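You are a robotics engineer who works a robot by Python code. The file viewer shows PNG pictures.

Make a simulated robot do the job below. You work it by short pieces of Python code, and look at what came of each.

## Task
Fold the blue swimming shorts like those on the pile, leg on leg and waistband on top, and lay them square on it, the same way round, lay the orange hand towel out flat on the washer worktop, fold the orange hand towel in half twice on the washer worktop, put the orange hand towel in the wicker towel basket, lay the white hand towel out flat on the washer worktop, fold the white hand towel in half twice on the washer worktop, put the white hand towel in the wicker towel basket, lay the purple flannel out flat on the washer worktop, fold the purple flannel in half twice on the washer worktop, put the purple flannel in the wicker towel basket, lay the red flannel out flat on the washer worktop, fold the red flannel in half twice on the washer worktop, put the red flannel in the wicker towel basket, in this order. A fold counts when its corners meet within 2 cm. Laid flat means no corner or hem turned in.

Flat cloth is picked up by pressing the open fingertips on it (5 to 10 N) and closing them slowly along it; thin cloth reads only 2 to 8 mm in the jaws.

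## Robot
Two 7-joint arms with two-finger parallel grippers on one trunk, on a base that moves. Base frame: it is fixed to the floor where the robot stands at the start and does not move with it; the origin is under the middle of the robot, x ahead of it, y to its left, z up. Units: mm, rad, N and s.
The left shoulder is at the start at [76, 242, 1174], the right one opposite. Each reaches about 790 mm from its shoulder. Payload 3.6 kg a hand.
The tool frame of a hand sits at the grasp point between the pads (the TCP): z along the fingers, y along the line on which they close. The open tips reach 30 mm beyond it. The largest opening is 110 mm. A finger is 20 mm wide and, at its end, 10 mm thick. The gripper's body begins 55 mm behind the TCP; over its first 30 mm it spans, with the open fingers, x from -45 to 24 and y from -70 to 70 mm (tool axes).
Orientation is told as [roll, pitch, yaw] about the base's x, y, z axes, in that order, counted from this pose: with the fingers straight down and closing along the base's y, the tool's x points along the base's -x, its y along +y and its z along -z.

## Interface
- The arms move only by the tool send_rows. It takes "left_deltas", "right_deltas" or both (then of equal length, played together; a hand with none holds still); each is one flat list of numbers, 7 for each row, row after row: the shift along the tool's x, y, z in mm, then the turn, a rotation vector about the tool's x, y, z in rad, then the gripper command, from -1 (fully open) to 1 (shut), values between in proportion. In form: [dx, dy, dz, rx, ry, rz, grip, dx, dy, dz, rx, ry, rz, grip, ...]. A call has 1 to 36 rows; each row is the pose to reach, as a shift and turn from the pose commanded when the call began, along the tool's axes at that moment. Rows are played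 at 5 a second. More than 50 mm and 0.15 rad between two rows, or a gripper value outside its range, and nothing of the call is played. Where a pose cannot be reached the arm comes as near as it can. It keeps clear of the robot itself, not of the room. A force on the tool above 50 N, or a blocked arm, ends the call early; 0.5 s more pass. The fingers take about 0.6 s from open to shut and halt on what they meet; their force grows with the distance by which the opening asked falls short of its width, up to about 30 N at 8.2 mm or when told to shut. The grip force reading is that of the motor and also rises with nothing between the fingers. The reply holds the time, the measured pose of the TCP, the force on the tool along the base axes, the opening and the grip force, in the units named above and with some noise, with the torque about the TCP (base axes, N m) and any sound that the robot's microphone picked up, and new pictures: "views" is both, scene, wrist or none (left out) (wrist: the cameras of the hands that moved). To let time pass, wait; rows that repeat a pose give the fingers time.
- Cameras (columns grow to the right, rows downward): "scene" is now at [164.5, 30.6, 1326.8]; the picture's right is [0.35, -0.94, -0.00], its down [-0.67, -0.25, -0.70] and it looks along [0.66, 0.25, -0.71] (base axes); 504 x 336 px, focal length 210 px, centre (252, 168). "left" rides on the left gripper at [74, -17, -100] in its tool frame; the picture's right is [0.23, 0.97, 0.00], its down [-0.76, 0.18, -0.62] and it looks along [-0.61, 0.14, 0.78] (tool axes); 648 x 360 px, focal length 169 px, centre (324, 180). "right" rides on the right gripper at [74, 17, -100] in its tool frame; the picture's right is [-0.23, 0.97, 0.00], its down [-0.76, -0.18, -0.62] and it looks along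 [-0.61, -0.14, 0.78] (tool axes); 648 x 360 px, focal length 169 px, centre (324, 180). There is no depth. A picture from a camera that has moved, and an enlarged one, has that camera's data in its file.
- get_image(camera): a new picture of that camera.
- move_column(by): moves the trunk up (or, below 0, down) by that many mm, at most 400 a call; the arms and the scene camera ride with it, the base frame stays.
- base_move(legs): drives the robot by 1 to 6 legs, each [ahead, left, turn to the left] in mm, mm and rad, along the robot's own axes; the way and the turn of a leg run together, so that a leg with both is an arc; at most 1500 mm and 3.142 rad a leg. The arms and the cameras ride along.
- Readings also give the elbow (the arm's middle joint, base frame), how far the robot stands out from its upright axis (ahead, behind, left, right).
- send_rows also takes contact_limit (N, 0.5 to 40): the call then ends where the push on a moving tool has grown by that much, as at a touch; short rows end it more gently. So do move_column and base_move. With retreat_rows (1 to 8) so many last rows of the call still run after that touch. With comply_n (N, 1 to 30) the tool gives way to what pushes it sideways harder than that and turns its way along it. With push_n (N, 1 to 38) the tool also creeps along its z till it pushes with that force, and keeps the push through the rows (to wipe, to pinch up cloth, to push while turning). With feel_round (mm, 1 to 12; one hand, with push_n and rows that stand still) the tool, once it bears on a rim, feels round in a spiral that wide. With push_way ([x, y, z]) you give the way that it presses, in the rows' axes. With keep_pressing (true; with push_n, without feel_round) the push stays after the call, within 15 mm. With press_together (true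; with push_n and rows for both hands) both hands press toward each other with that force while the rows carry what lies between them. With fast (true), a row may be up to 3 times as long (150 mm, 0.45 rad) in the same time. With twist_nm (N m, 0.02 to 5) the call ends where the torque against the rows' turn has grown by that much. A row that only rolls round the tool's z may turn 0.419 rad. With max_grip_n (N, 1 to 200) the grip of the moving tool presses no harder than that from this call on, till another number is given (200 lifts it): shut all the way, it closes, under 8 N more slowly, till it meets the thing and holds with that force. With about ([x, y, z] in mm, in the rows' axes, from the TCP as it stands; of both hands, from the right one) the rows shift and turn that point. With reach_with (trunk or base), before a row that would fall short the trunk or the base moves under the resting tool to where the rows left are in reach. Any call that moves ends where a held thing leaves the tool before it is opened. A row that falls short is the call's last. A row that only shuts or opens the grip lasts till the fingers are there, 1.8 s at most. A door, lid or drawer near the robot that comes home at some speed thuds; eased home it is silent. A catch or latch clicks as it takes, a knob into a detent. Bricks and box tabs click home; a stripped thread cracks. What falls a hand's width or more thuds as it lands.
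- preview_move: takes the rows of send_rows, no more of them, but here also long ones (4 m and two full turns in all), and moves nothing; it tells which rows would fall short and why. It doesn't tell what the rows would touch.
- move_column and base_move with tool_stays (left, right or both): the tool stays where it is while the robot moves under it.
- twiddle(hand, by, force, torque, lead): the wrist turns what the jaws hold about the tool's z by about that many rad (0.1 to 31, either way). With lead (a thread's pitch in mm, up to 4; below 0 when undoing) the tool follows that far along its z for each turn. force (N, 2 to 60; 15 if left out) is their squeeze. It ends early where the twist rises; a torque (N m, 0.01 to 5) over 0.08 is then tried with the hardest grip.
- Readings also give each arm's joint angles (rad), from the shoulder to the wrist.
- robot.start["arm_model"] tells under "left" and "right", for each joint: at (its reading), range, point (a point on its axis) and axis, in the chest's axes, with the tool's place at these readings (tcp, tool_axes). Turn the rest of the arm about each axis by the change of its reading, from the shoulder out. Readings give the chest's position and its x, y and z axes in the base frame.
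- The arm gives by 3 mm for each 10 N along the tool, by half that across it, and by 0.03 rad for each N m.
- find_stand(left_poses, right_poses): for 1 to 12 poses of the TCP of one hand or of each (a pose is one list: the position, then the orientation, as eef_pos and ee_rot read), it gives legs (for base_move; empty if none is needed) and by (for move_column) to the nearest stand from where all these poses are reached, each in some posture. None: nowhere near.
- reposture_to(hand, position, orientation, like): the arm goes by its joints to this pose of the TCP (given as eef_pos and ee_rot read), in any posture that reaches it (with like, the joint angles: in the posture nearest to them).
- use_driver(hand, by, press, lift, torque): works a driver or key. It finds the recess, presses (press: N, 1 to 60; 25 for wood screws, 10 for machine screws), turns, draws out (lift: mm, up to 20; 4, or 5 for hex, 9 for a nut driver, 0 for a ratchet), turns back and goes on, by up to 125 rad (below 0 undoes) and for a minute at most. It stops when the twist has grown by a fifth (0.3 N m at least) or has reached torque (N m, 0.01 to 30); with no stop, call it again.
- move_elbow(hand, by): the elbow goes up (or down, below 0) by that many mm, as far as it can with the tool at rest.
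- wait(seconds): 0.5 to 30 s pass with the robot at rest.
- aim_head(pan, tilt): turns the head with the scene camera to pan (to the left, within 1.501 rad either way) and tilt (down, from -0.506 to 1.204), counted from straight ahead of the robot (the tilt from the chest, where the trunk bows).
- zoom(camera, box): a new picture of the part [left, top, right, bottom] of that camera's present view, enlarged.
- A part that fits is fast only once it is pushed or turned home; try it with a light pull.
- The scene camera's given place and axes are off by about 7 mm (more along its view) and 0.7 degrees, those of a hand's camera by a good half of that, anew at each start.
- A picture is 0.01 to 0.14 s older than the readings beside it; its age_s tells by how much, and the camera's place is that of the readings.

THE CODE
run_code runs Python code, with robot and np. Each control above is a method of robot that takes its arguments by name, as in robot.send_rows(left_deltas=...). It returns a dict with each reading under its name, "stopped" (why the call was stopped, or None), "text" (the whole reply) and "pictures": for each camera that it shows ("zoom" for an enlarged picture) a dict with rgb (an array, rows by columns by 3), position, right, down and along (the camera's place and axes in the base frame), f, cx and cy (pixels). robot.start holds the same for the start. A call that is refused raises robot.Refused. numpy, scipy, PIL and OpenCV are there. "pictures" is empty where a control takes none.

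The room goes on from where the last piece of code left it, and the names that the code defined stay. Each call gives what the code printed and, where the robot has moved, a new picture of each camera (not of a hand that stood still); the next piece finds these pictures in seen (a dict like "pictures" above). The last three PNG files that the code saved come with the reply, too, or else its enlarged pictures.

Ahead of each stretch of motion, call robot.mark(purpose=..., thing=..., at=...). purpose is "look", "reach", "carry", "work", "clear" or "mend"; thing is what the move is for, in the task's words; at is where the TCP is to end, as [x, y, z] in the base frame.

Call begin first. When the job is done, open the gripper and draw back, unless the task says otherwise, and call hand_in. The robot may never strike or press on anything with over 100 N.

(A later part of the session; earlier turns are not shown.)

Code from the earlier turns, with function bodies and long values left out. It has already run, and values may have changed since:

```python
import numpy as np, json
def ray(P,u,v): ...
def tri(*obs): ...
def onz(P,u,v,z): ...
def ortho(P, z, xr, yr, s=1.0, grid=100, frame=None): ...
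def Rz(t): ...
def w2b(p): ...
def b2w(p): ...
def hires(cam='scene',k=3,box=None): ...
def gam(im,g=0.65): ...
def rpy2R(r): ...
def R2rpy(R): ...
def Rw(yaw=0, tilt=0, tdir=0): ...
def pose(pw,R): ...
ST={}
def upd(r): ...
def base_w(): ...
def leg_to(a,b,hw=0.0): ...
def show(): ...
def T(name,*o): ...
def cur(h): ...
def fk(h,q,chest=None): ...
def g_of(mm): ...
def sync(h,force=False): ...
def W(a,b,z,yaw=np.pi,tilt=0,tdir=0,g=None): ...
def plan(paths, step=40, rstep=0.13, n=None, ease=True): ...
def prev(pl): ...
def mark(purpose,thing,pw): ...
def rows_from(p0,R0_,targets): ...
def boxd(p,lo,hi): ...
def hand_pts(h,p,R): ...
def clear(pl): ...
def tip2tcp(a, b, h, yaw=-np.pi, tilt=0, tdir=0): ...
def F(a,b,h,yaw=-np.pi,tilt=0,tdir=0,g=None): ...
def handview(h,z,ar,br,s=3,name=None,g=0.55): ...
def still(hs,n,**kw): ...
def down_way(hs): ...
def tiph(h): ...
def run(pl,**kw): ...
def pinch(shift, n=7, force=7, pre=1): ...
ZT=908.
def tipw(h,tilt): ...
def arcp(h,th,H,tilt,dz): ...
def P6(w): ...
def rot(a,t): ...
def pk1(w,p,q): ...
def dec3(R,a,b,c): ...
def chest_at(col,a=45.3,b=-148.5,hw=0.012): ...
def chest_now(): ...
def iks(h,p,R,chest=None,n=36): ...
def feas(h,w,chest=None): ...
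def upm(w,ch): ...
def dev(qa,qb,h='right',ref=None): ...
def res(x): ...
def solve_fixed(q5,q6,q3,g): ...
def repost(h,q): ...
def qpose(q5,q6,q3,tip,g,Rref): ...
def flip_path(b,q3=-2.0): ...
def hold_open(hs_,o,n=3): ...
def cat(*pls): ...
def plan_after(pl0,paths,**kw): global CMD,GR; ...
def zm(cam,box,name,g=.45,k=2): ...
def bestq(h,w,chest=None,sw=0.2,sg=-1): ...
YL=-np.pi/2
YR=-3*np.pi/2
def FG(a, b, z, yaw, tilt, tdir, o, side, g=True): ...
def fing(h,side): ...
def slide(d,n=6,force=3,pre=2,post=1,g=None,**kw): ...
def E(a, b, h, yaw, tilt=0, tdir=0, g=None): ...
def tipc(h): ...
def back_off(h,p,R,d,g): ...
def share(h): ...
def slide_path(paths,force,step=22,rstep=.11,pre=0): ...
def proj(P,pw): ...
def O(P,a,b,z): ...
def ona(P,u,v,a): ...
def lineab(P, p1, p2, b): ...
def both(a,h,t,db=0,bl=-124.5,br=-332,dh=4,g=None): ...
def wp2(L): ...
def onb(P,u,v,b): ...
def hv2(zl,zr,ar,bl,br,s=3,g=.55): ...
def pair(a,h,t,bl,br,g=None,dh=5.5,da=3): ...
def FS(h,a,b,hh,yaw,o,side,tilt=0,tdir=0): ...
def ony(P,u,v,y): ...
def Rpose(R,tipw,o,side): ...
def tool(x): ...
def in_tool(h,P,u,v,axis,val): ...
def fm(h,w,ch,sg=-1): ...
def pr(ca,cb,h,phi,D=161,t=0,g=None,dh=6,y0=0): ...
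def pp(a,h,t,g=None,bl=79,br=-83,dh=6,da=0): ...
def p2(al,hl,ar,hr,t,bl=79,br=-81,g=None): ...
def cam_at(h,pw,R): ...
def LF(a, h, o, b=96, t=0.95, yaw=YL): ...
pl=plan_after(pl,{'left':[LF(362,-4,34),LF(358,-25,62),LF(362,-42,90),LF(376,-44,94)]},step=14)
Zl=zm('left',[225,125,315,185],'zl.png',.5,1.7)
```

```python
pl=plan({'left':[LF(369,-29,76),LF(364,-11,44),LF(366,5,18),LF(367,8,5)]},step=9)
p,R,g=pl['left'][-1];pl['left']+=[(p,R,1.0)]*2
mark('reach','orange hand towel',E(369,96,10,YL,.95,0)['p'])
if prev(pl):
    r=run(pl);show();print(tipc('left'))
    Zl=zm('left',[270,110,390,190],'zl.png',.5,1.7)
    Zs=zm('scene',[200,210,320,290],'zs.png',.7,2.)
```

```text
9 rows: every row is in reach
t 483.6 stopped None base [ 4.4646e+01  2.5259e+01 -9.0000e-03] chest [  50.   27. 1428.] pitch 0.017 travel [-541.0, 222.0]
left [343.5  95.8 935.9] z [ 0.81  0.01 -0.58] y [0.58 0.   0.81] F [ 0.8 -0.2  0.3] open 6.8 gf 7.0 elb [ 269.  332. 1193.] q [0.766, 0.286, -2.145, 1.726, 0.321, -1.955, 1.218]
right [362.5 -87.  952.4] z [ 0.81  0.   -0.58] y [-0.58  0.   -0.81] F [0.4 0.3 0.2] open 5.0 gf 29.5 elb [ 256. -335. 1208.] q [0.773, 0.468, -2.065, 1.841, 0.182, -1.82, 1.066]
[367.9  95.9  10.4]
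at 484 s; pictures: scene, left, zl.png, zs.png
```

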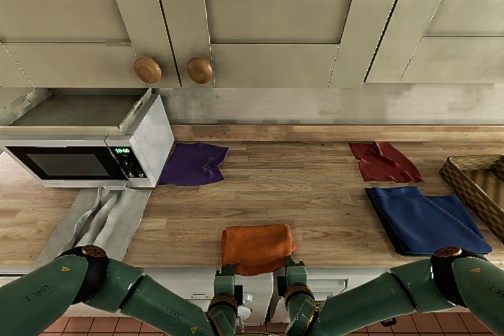

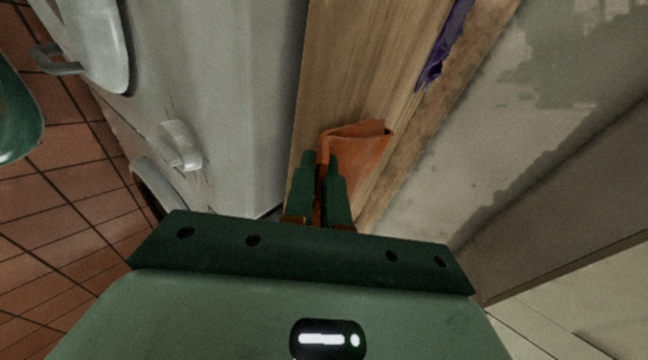

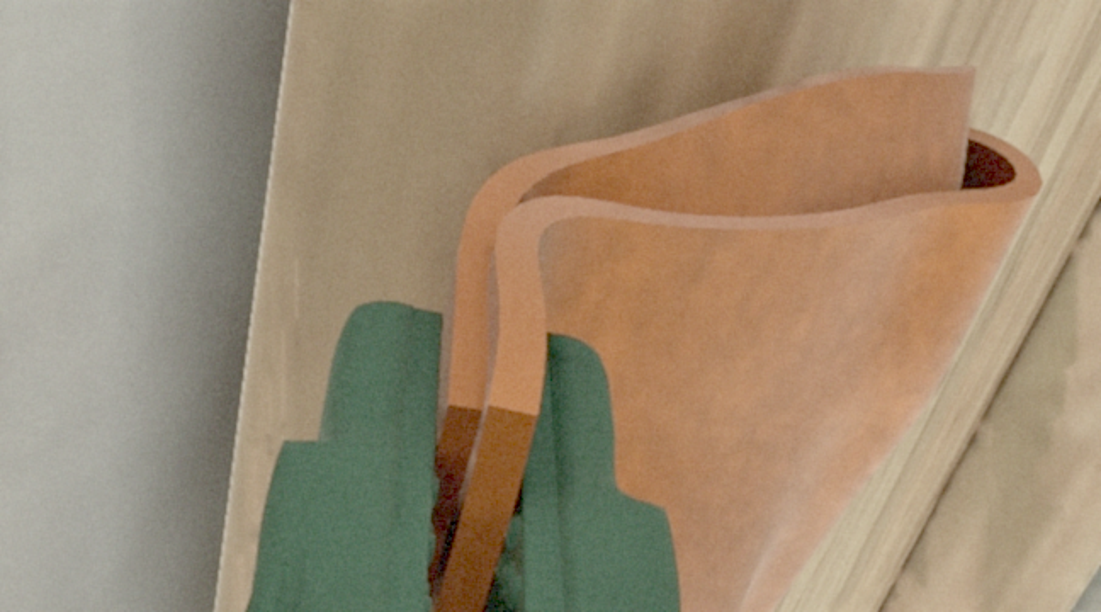

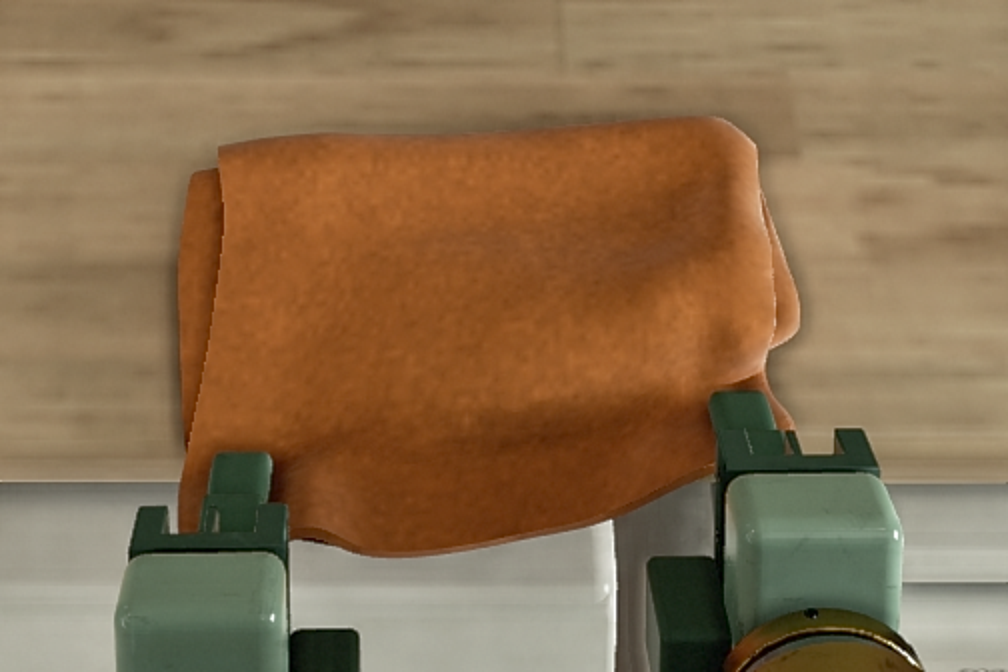

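```python
L=[p2(400,80,408,88,.9,bl=97,br=-88),p2(445,200,447,206,.75,bl=98,br=-89),p2(470,315,470,321,.55,bl=98,br=-90)]
pl=plan(wp2(L),step=36)
if prev(pl) and clear(pl):
    mark('work','orange hand towel',L[-1][1]['p'])
    r=run(pl);show();print(tipc('left'),tipc('right'))
    Zr=zm('right',[270,20,490,200],'zr.png',.6,1.6)
    Zl=zm('left',[170,20,390,200],'zl.png',.55,1.6)
    Zs=zm('scene',[175,140,355,270],'zs.png',.7,2.)
```

```text
11 rows: every row is in reach
clearances {'hands': 71}
t 486.3 stopped None base [ 4.4646e+01  2.5259e+01 -9.0000e-03] chest [  51.   27. 1428.] pitch 0.017 travel [-541.0, 222.0]
left [ 453.4   97.8 1249.1] z [ 0.52  0.   -0.85] y [0.85 0.01 0.52] F [ 0.4 -0.3 -0.5] open 6.6 gf 6.7 elb [ 360.  387. 1393.] q [1.459, 0.485, -1.499, 2.18, 1.649, -2.1, 0.791]
right [ 454.2  -89.5 1255.6] z [ 0.52  0.   -0.85] y [-0.85 -0.   -0.52] F [0.4 0.2 0. ] open 4.8 gf 30.1 elb [ 334. -378. 1396.] q [1.457, 0.632, -1.471, 2.25, 1.632, -2.039, 0.665]
[469.1  97.8 315.5] [469.8 -89.5 322. ]
at 488 s; pictures: scene, right, left, zr.png, zl.png, zs.png
```

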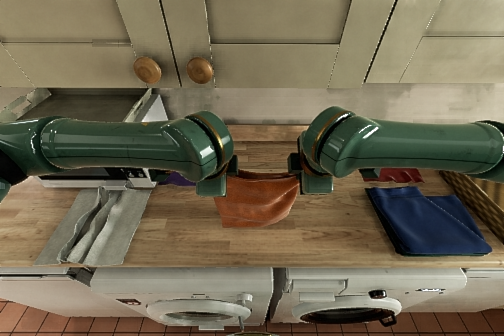

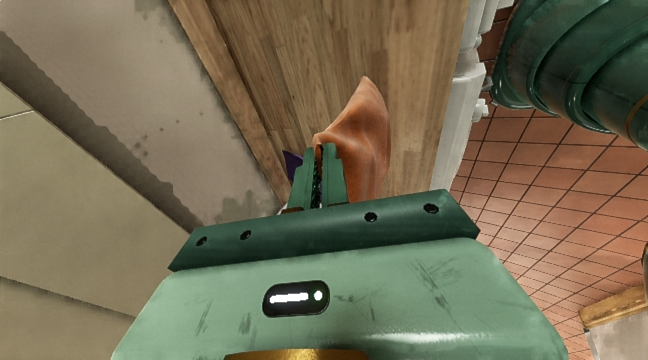

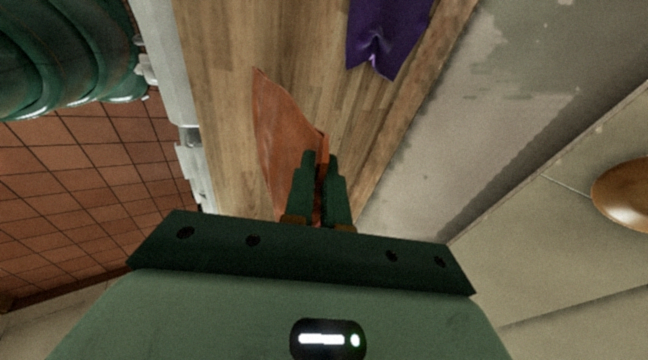

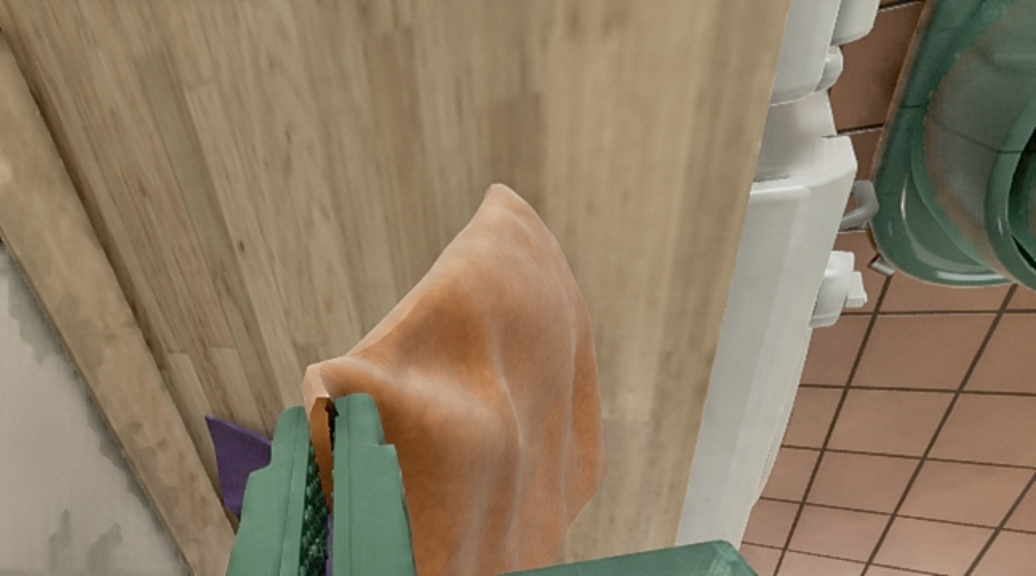

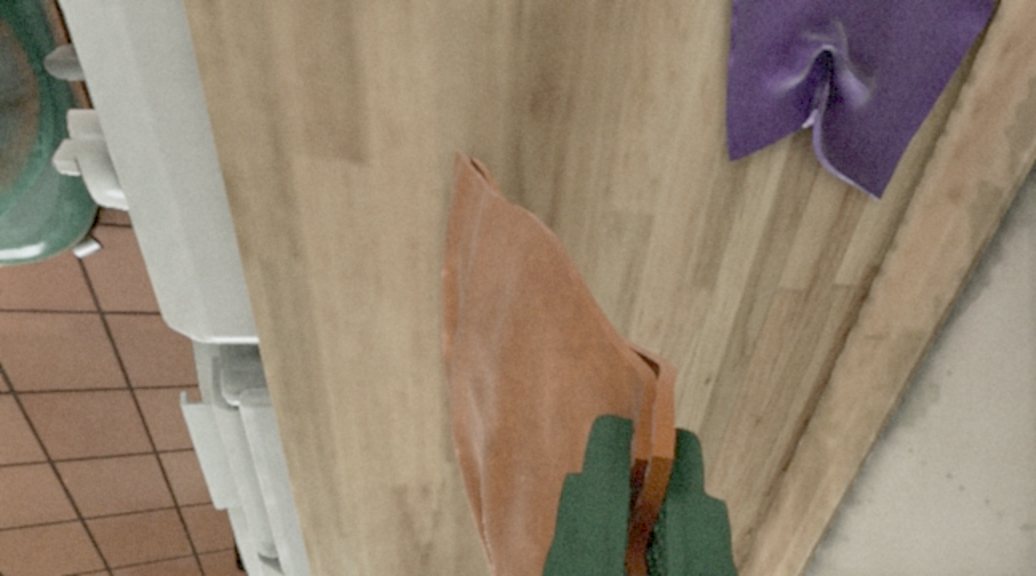

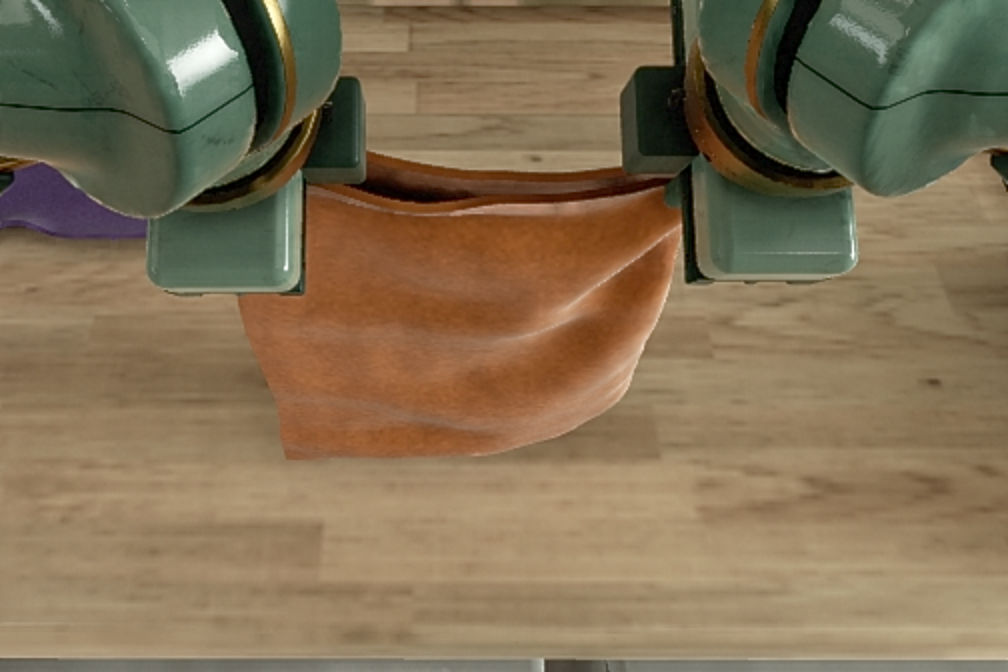

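```python
x=T('Lc',(Zs,287,459),(Zl,461,154));print(x[2]-ZT)
x=T('Rc',(Zs,628,388),(Zr,497,184));print(x[2]-ZT)
Zs2=zm('scene',[250,185,320,235],'zs.png',.7,2.)
Zr2=zm('right',[320,60,420,130],'zr.png',.6,1.6)
Zl2=zm('left',[230,55,320,115],'zl.png',.55,1.6)
```

```text
Lc [489. 116. 952.] [6.2 6.2]
44.200000000000045
Rc [512. -97. 984.] [1.7 1.7]
76.5
at 490 s; pictures: zs.png, zr.png, zl.png
```

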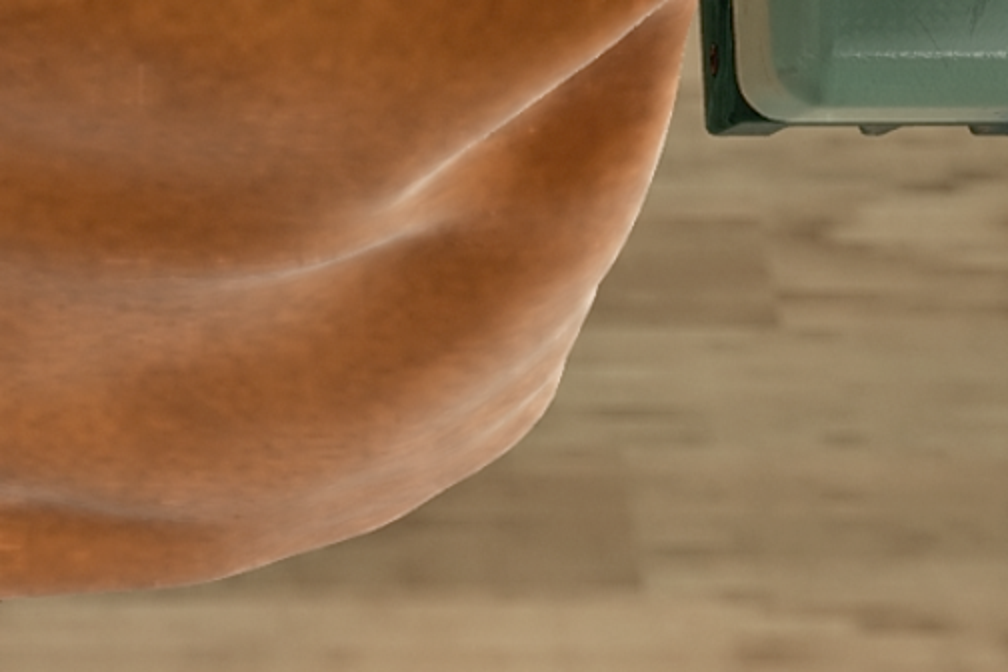

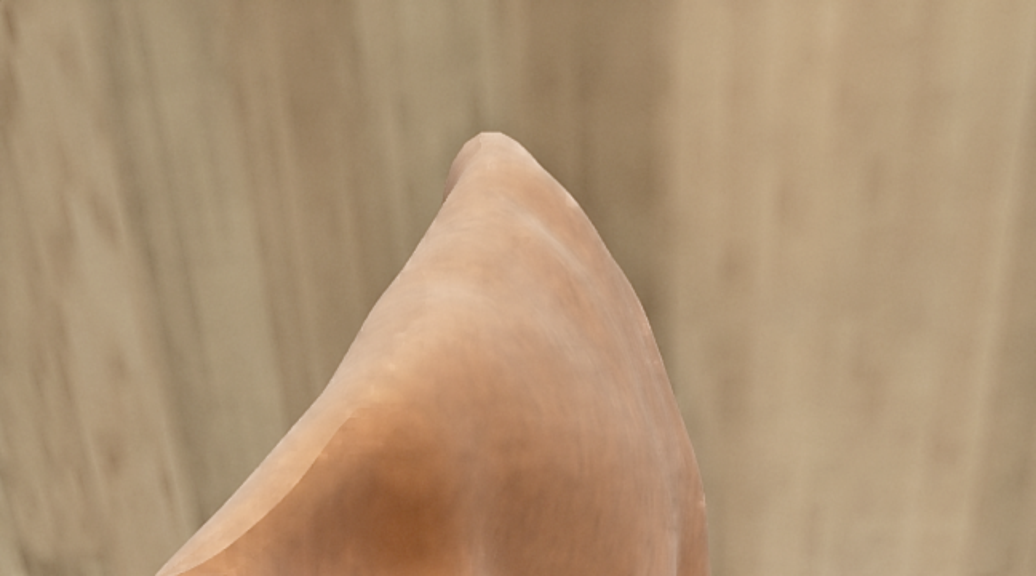

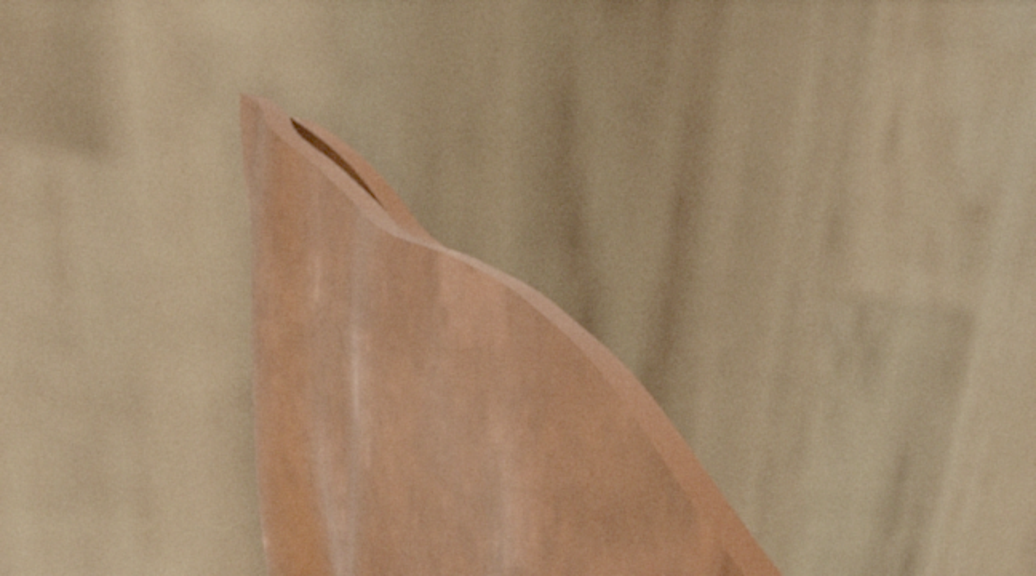

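```python
for pt in [(512,-97,76),(512,-90,45),(525,-80,45),(530,-85,55),(520,-75,55),(515,-75,95),(500,-60,45)]:
    q=np.array(pt)+[0,0,ZT];print(pt,np.round(proj(Zs2,q)),np.round(proj(Zr2,q)))
for uv in [(560,380),(500,455),(400,515),(220,578),(0,598)]: print(uv,ona(Zs2,*uv,490)-[0,0,ZT],ona(Zs2,*uv,510)-[0,0,ZT])
Zl3=zm('left',[230,140,340,230],'zl.png',.5,1.6)
```

```text
(512, -97, 76) [562. 410.] [538. 150.]
(512, -90, 45) [518. 476.] [583. 148.]
(525, -80, 45) [472. 430.] [532. 201.]
(530, -85, 55) [494. 392.] [497. 193.]
(520, -75, 55) [459. 427.] [539. 232.]
(515, -75, 95) [478. 356.] [501. 283.]
(500, -60, 45) [402. 520.] [635. 277.]
(560, 380) [490.  -87.5 124.6] [510.  -94.1  92.5]
(500, 455) [490.  -77.6  92.6] [510.  -83.7  58.6]
(400, 515) [490.  -56.7  65.3] [510.  -61.6  29.8]
(220, 578) [490.  -14.9  35.1] [510.  -17.3  -2.2]
(0, 598) [490.   39.5  25.5] [510.   40.3 -12.4]
at 490 s; pictures: zl.png
```

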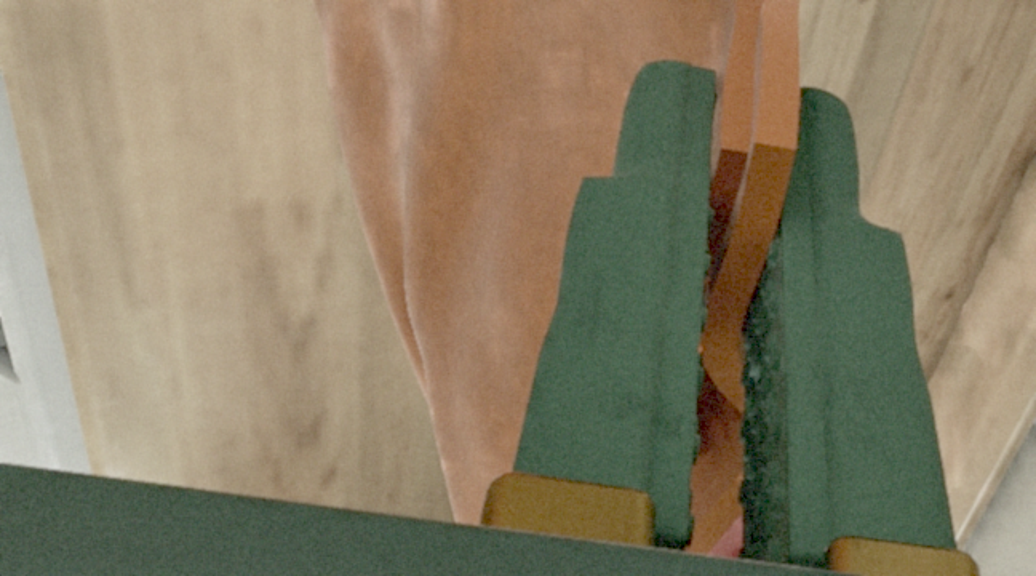

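```python
def p3(a,h,t,dh=4,bl=98,br=-91): return p2(a,h,a,h+dh,t,bl=bl,br=br)
L=[p3(420,305,.4),p3(400,278,.3),p3(440,256,.35),p3(505,244,.5),p3(560,220,.65)]
pl=plan(wp2(L),step=20)
if prev(pl) and clear(pl):
    r=run(pl);show();print(tipc('left'),tipc('right'))
    Zr=zm('right',[290,20,510,200],'zr.png',.6,1.6)
    Zl=zm('left',[140,20,360,200],'zl.png',.55,1.6)
    Zs=zm('scene',[175,140,355,270],'zs.png',.7,2.)
```

```text
14 rows: every row is in reach
clearances {'hands': 75}
t 493.1 stopped None base [ 4.4646e+01  2.5259e+01 -9.0000e-03] chest [  51.   27. 1428.] pitch 0.017 travel [-541.0, 222.0]
left [ 541.5   98.4 1152.3] z [ 0.6   0.01 -0.8 ] y [0.8  0.01 0.6 ] F [ 0.3 -0.5  0. ] open 6.6 gf 6.1 elb [ 345.  375. 1318.] q [1.197, 0.445, -1.503, 1.827, 1.105, -1.749, 0.396]
right [ 541.6  -90.2 1156.5] z [ 0.6 -0.  -0.8] y [-0.8 -0.  -0.6] F [0.5 0.3 0.3] open 4.8 gf 30.3 elb [ 325. -361. 1322.] q [1.185, 0.571, -1.471, 1.894, 1.094, -1.682, 0.295]
[559.5  98.6 220.3] [559.6 -90.2 224.5]
at 494 s; pictures: scene, right, left, zr.png, zl.png, zs.png
```

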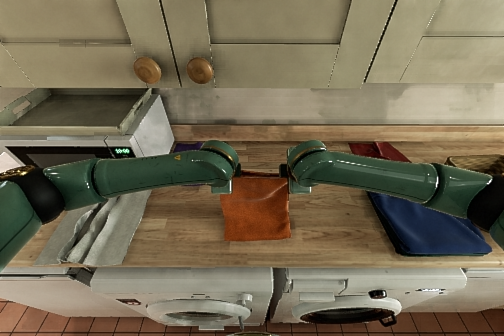

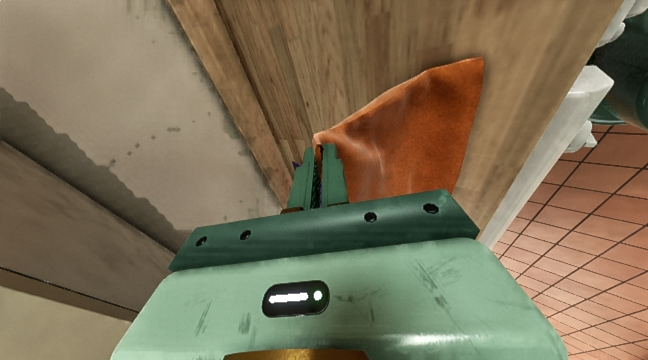

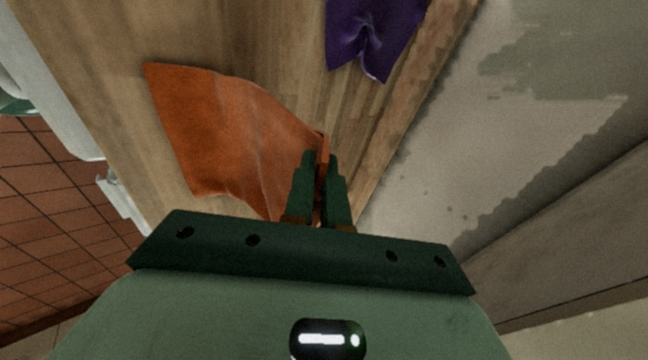

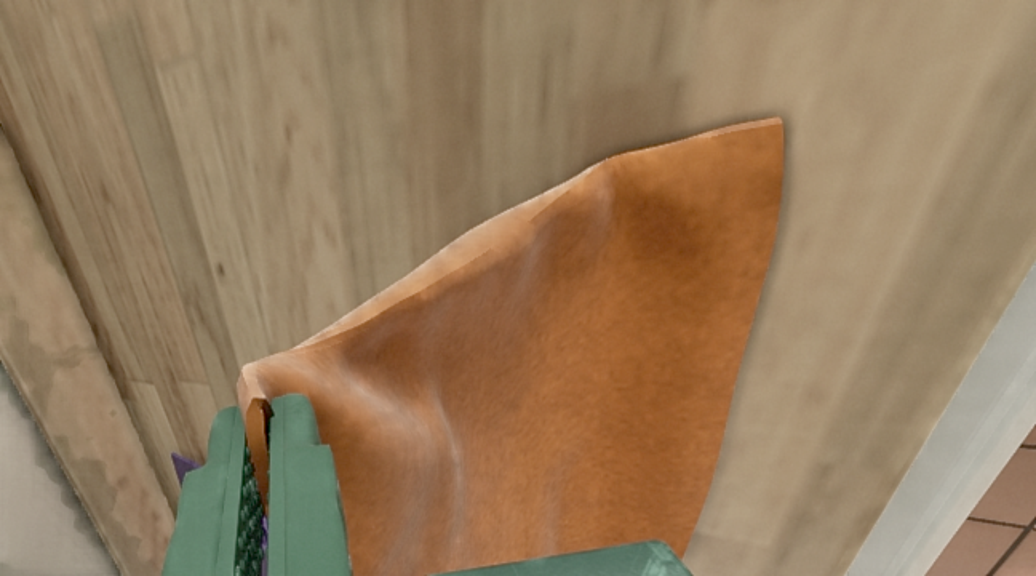

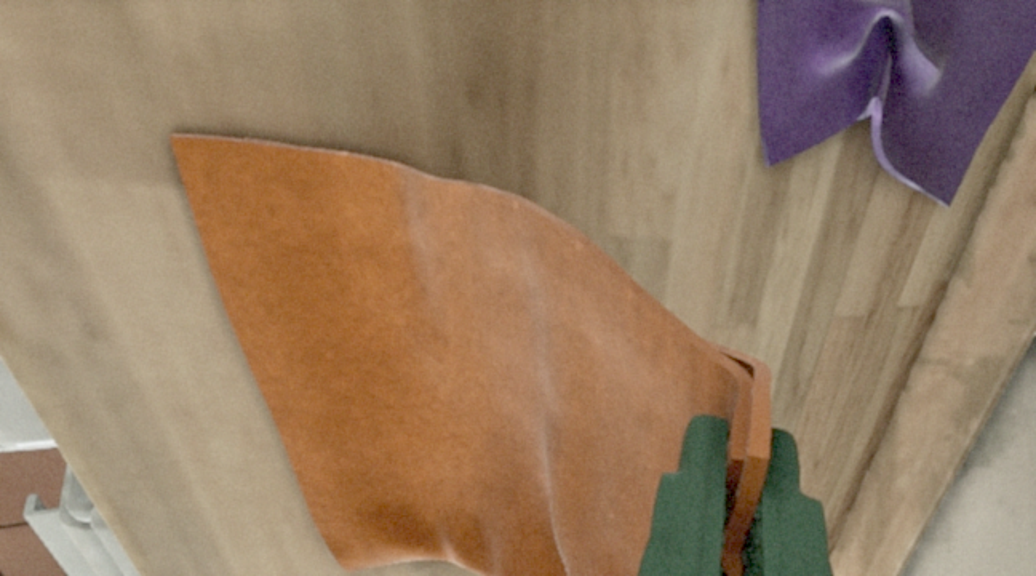

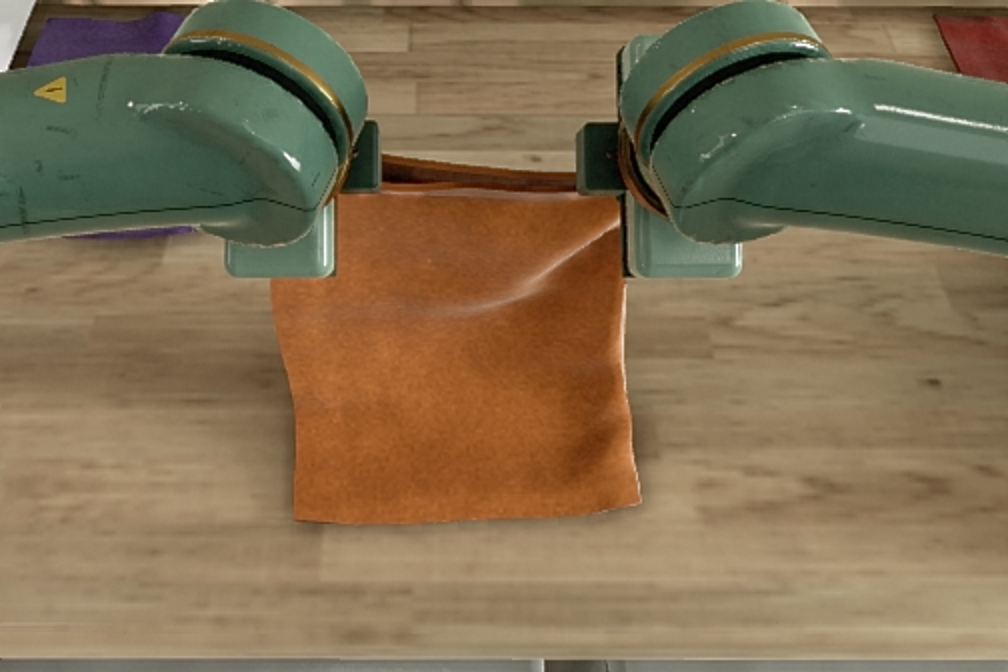

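```python
print(b2w(onz(Zl,173,137,ZT+8)).round(),b2w(onz(Zr,780,119,ZT+14)).round(),b2w(onz(Zs,294,519,ZT+8)).round(),b2w(onz(Zs,641,502,ZT+8)).round())
Zl2=zm('left',[125,45,225,100],'zl.png',.55,1.7)
Zs2=zm('scene',[210,215,246,250],'zs.png',.7,2.)
```

```text
[450. 109. 916.] [ 474. -112.  922.] [461. 116. 916.] [ 471. -108.  916.]
at 494 s; pictures: zl.png, zs.png
```

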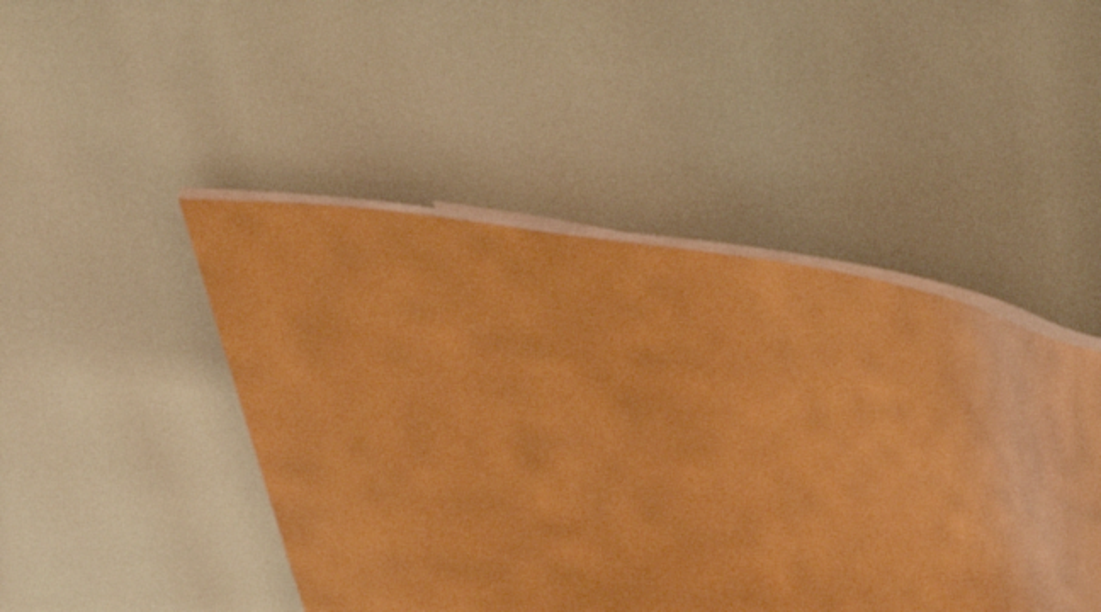

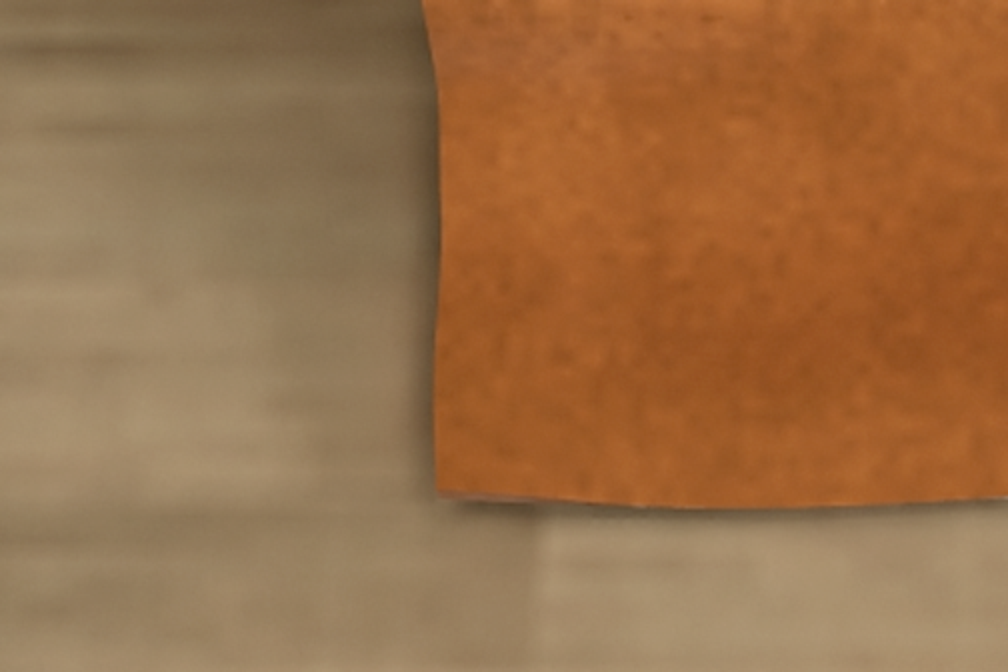

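```python
print(b2w(onz(Zl2,180,193,ZT+10)).round(1),b2w(onz(Zl2,434,205,ZT+6)).round(1))
Zl3=zm('left',[135,55,195,85],'zl.png',.55,1.7)
```

```text
[449.8 109.6 918. ] [469.8 110.8 914. ]
at 494 s; pictures: zl.png
```

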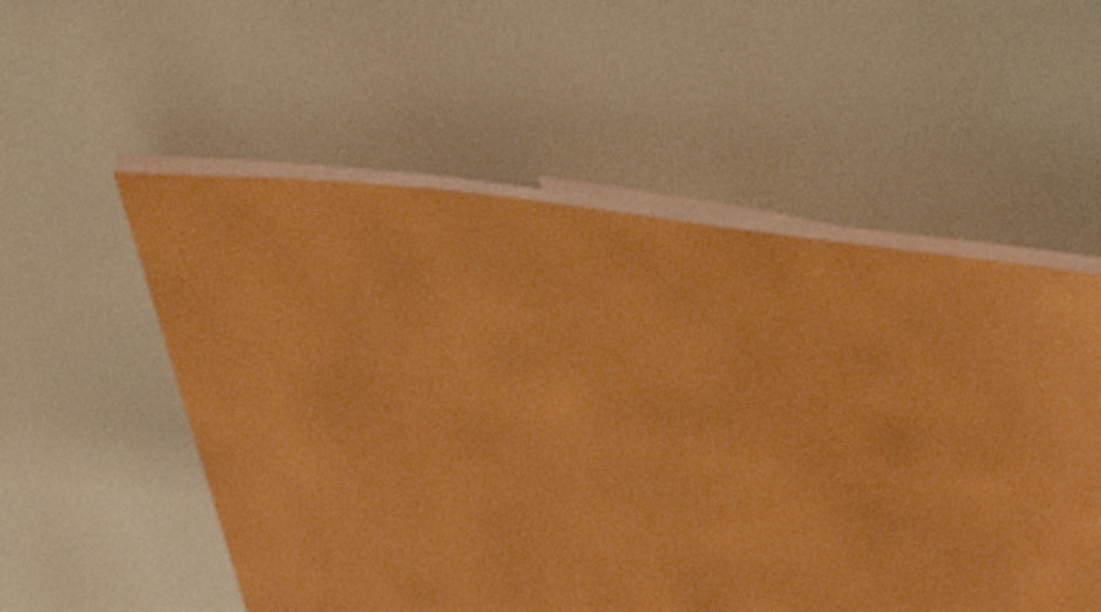

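```python
bw=base_w()
for col in (250,200,150,100):
    ch=chest_at(min(col,200),bw[0],bw[1],bw[2]);ch=(ch[0]+[0,0,col-min(col,200)],ch[1])
    print('col',col,[ (nm,fm('left',E(a,98,h,YL,t,0),ch),fm('right',E(a,-91,h+6,YR,t,0),ch)) for nm,(a,h,t) in dict(near=(415,135,.5),l560=(560,18,-.3),l560b=(560,18,-.6),l590=(590,18,-.3),l590b=(590,18,-.6),l625=(625,18,-.3)).items()])
```

```text
col 250 [('near', '0.38/e2.1', '0.30/e2.2'), ('l560', '--', '--'), ('l560b', '--', '--'), ('l590', '--', '--'), ('l590b', '--', '--'), ('l625', '--', '--')]
col 200 [('near', '0.28/e2.2', '0.20/e2.3'), ('l560', '--', '--'), ('l560b', '--', '--'), ('l590', '--', '--'), ('l590b', '--', '--'), ('l625', '--', '--')]
col 150 [('near', '0.19/e2.3', '0.11/e2.4'), ('l560', '0.38/e0.5', '0.50/e0.7'), ('l560b', '--', '--'), ('l590', '--', '--'), ('l590b', '--', '--'), ('l625', '--', '--')]
col 100 [('near', '0.11/e2.4', '0.03/e2.5'), ('l560', '0.52/e0.9', '0.61/e0.9'), ('l560b', '--', '--'), ('l590', '0.34/e0.4', '0.47/e0.6'), ('l590b', '--', '--'), ('l625', '--', '--')]
at 494 s; pictures: none, as the robot has not moved
```

```python
mark('mend','orange hand towel',p3(490,232,.5)[1]['p'])
r=upd(robot.move_column(by=-120,tool_stays='both'));sync('left',True);sync('right',True);print(r['stopped'],tipc('left'),tipc('right'))
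L=[p3(565,275,.6),p3(575,302,.55),p3(555,282,.5),p3(520,256,.5),p3(478,228,.5)]
pl=plan(wp2(L),step=20)
if prev(pl) and clear(pl):
    r=run(pl);show();print(tipc('left'),tipc('right'))
    Zr=zm('right',[230,20,450,200],'zr.png',.6,1.6)
    Zl=zm('left',[230,30,410,180],'zl.png',.55,1.6)
    Zs=zm('scene',[175,120,355,250],'zs.png',.7,2.)
```

```text
None [559.7  98.5 220.4] [559.4 -90.5 224.9]
12 rows: every row is in reach
clearances {('left', 'knobs'): 41, 'hands': 75}
t 499.3 stopped None base [ 4.4646e+01  2.5259e+01 -9.0000e-03] chest [  66.   27. 1308.] pitch 0.062 travel [-421.0, 342.0]
left [ 463.7   98.4 1162.1] z [ 0.48 -0.01 -0.88] y [ 0.88 -0.    0.48] F [ 0.3 -0.5 -0.5] open 6.6 gf 6.2 elb [ 378.  387. 1299.] q [1.592, 0.489, -1.452, 2.175, 1.824, -2.122, 0.784]
right [ 464.2  -91.1 1166.3] z [ 0.48  0.   -0.88] y [-0.88  0.   -0.48] F [0.5 0.  0.2] open 4.8 gf 30.3 elb [ 352. -378. 1300.] q [1.592, 0.634, -1.429, 2.241, 1.813, -2.068, 0.677]
[478.2  98.2 227.8] [478.6 -91.  232. ]
at 500 s; pictures: scene, right, left, zr.png, zl.png, zs.png
```

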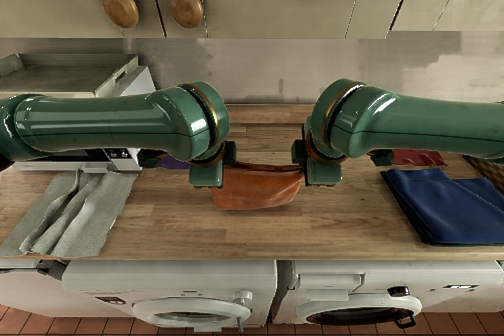

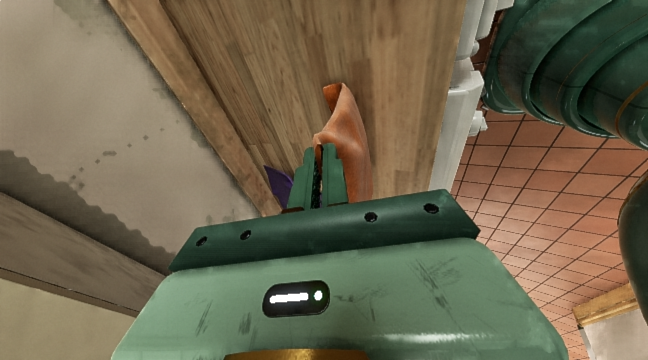

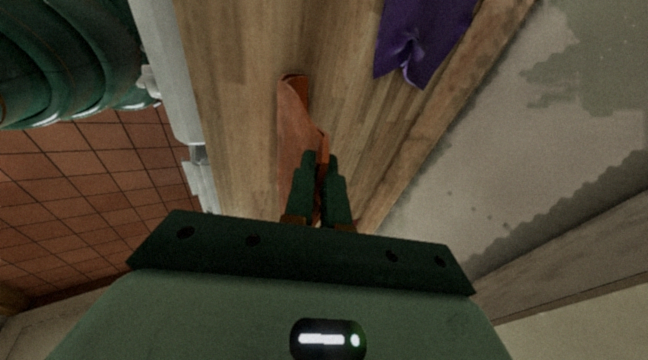

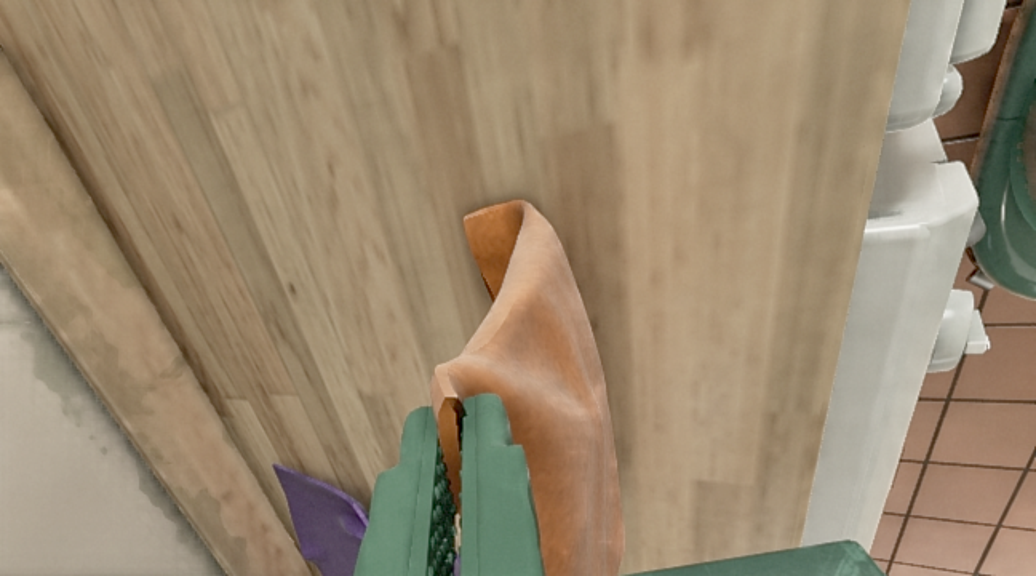

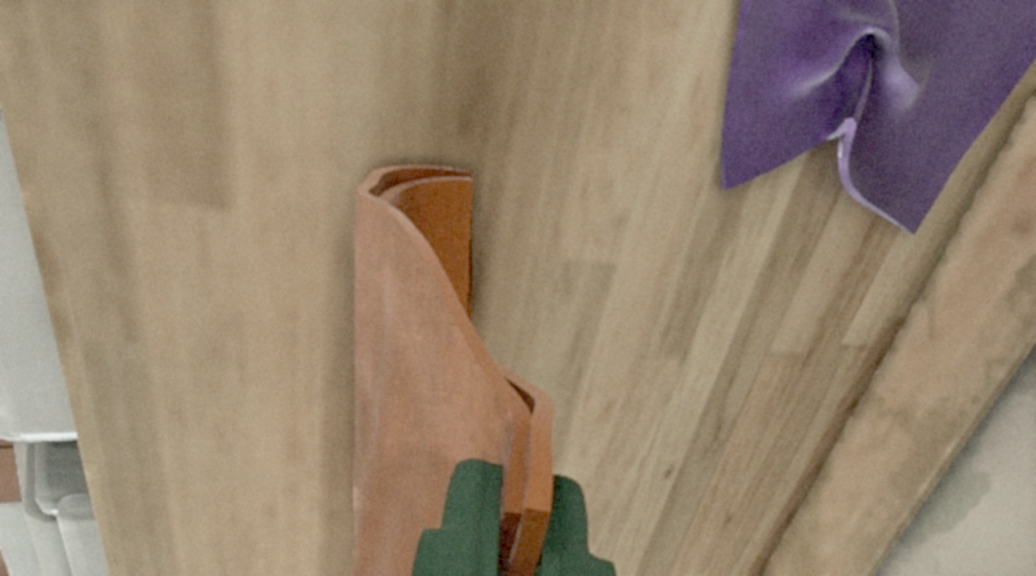

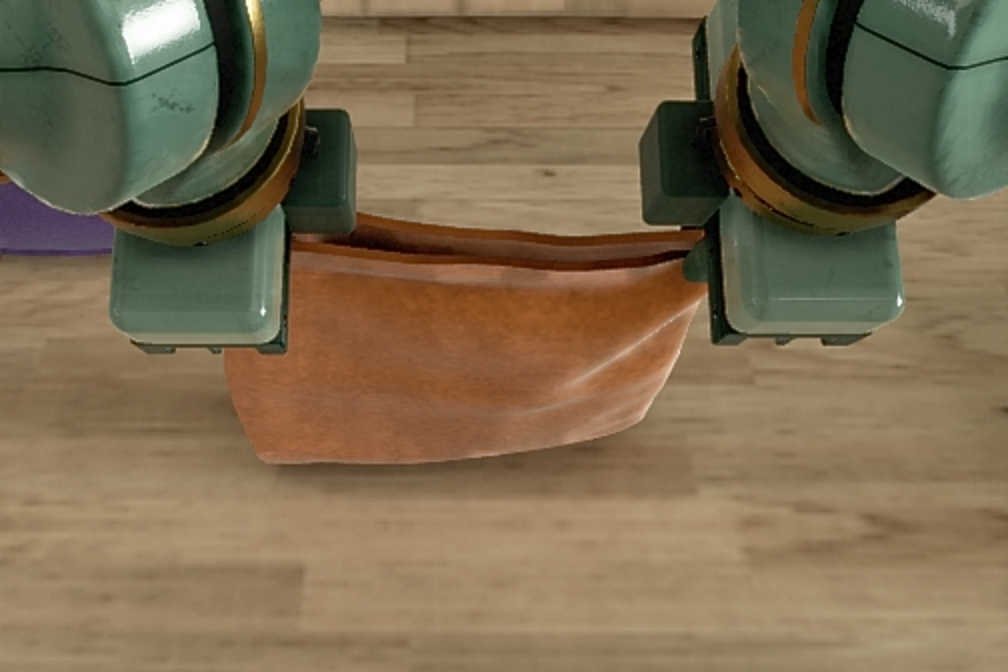

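```python
print(b2w(onz(Zl,472,176,ZT+8)).round(),b2w(onz(Zr,466,217,ZT+14)).round(),b2w(onz(Zr,490,295,ZT+14)).round(),b2w(onz(Zl,470,310,ZT+8)).round())
```

```text
[558. 120. 916.] [ 597. -100.  922.] [592. -51. 922.] [568.  58. 916.]
at 500 s; pictures: none, as the robot has not moved
```

```python
def p4(a,h,t,da=0,dh=6,bl=98,br=-91,g=None): return p2(a,h,a+da,h+dh,t,bl=bl,br=br,g=g)
L=[p4(448,222,.45,-3),p4(415,180,.35,-3),p4(400,135,.25,-2),p4(425,122,.15),p4(485,105,0),p4(525,72,-.15)]
pl=plan(wp2(L),step=20)
if prev(pl) and clear(pl):
    mark('work','orange hand towel',p4(550,20,-.25)[1]['p'])
    r=run(pl);show();print(tipc('left'),tipc('right'))
    Zr=zm('right',[230,40,450,200],'zr.png',.6,1.6)
    Zl=zm('left',[210,40,430,200],'zl.png',.55,1.6)
    PL,PR=hv2(ZT+9,ZT+14,(380,640),(20,180),(-180,-20),s=3,g=.65)
```

```text
16 rows: every row is in reach
clearances {'hands': 75}
t 503.3 stopped None base [ 4.4646e+01  2.5259e+01 -9.0000e-03] chest [  67.   27. 1308.] pitch 0.062 travel [-421.0, 342.0]
left [ 529.1   98.5 1008.9] z [-0.15  0.   -0.99] y [ 0.99 -0.   -0.15] F [-0.2 -0.3  0.3] open 6.6 gf 6.9 elb [ 380.  327. 1210.] q [1.297, 0.284, -1.398, 1.309, 2.039, -2.012, 0.105]
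right [ 529.7  -90.5 1014.7] z [-0.15  0.   -0.99] y [-0.99  0.    0.15] F [0.2 0.4 0.6] open 4.8 gf 30.1 elb [ 369. -311. 1221.] q [1.328, 0.398, -1.431, 1.382, 2.066, -1.979, 0.045]
[524.5  98.5  71.3] [525.2 -90.4  77. ]
at 504 s; pictures: scene, right, left, zr.png, zl.png, lr.png
```

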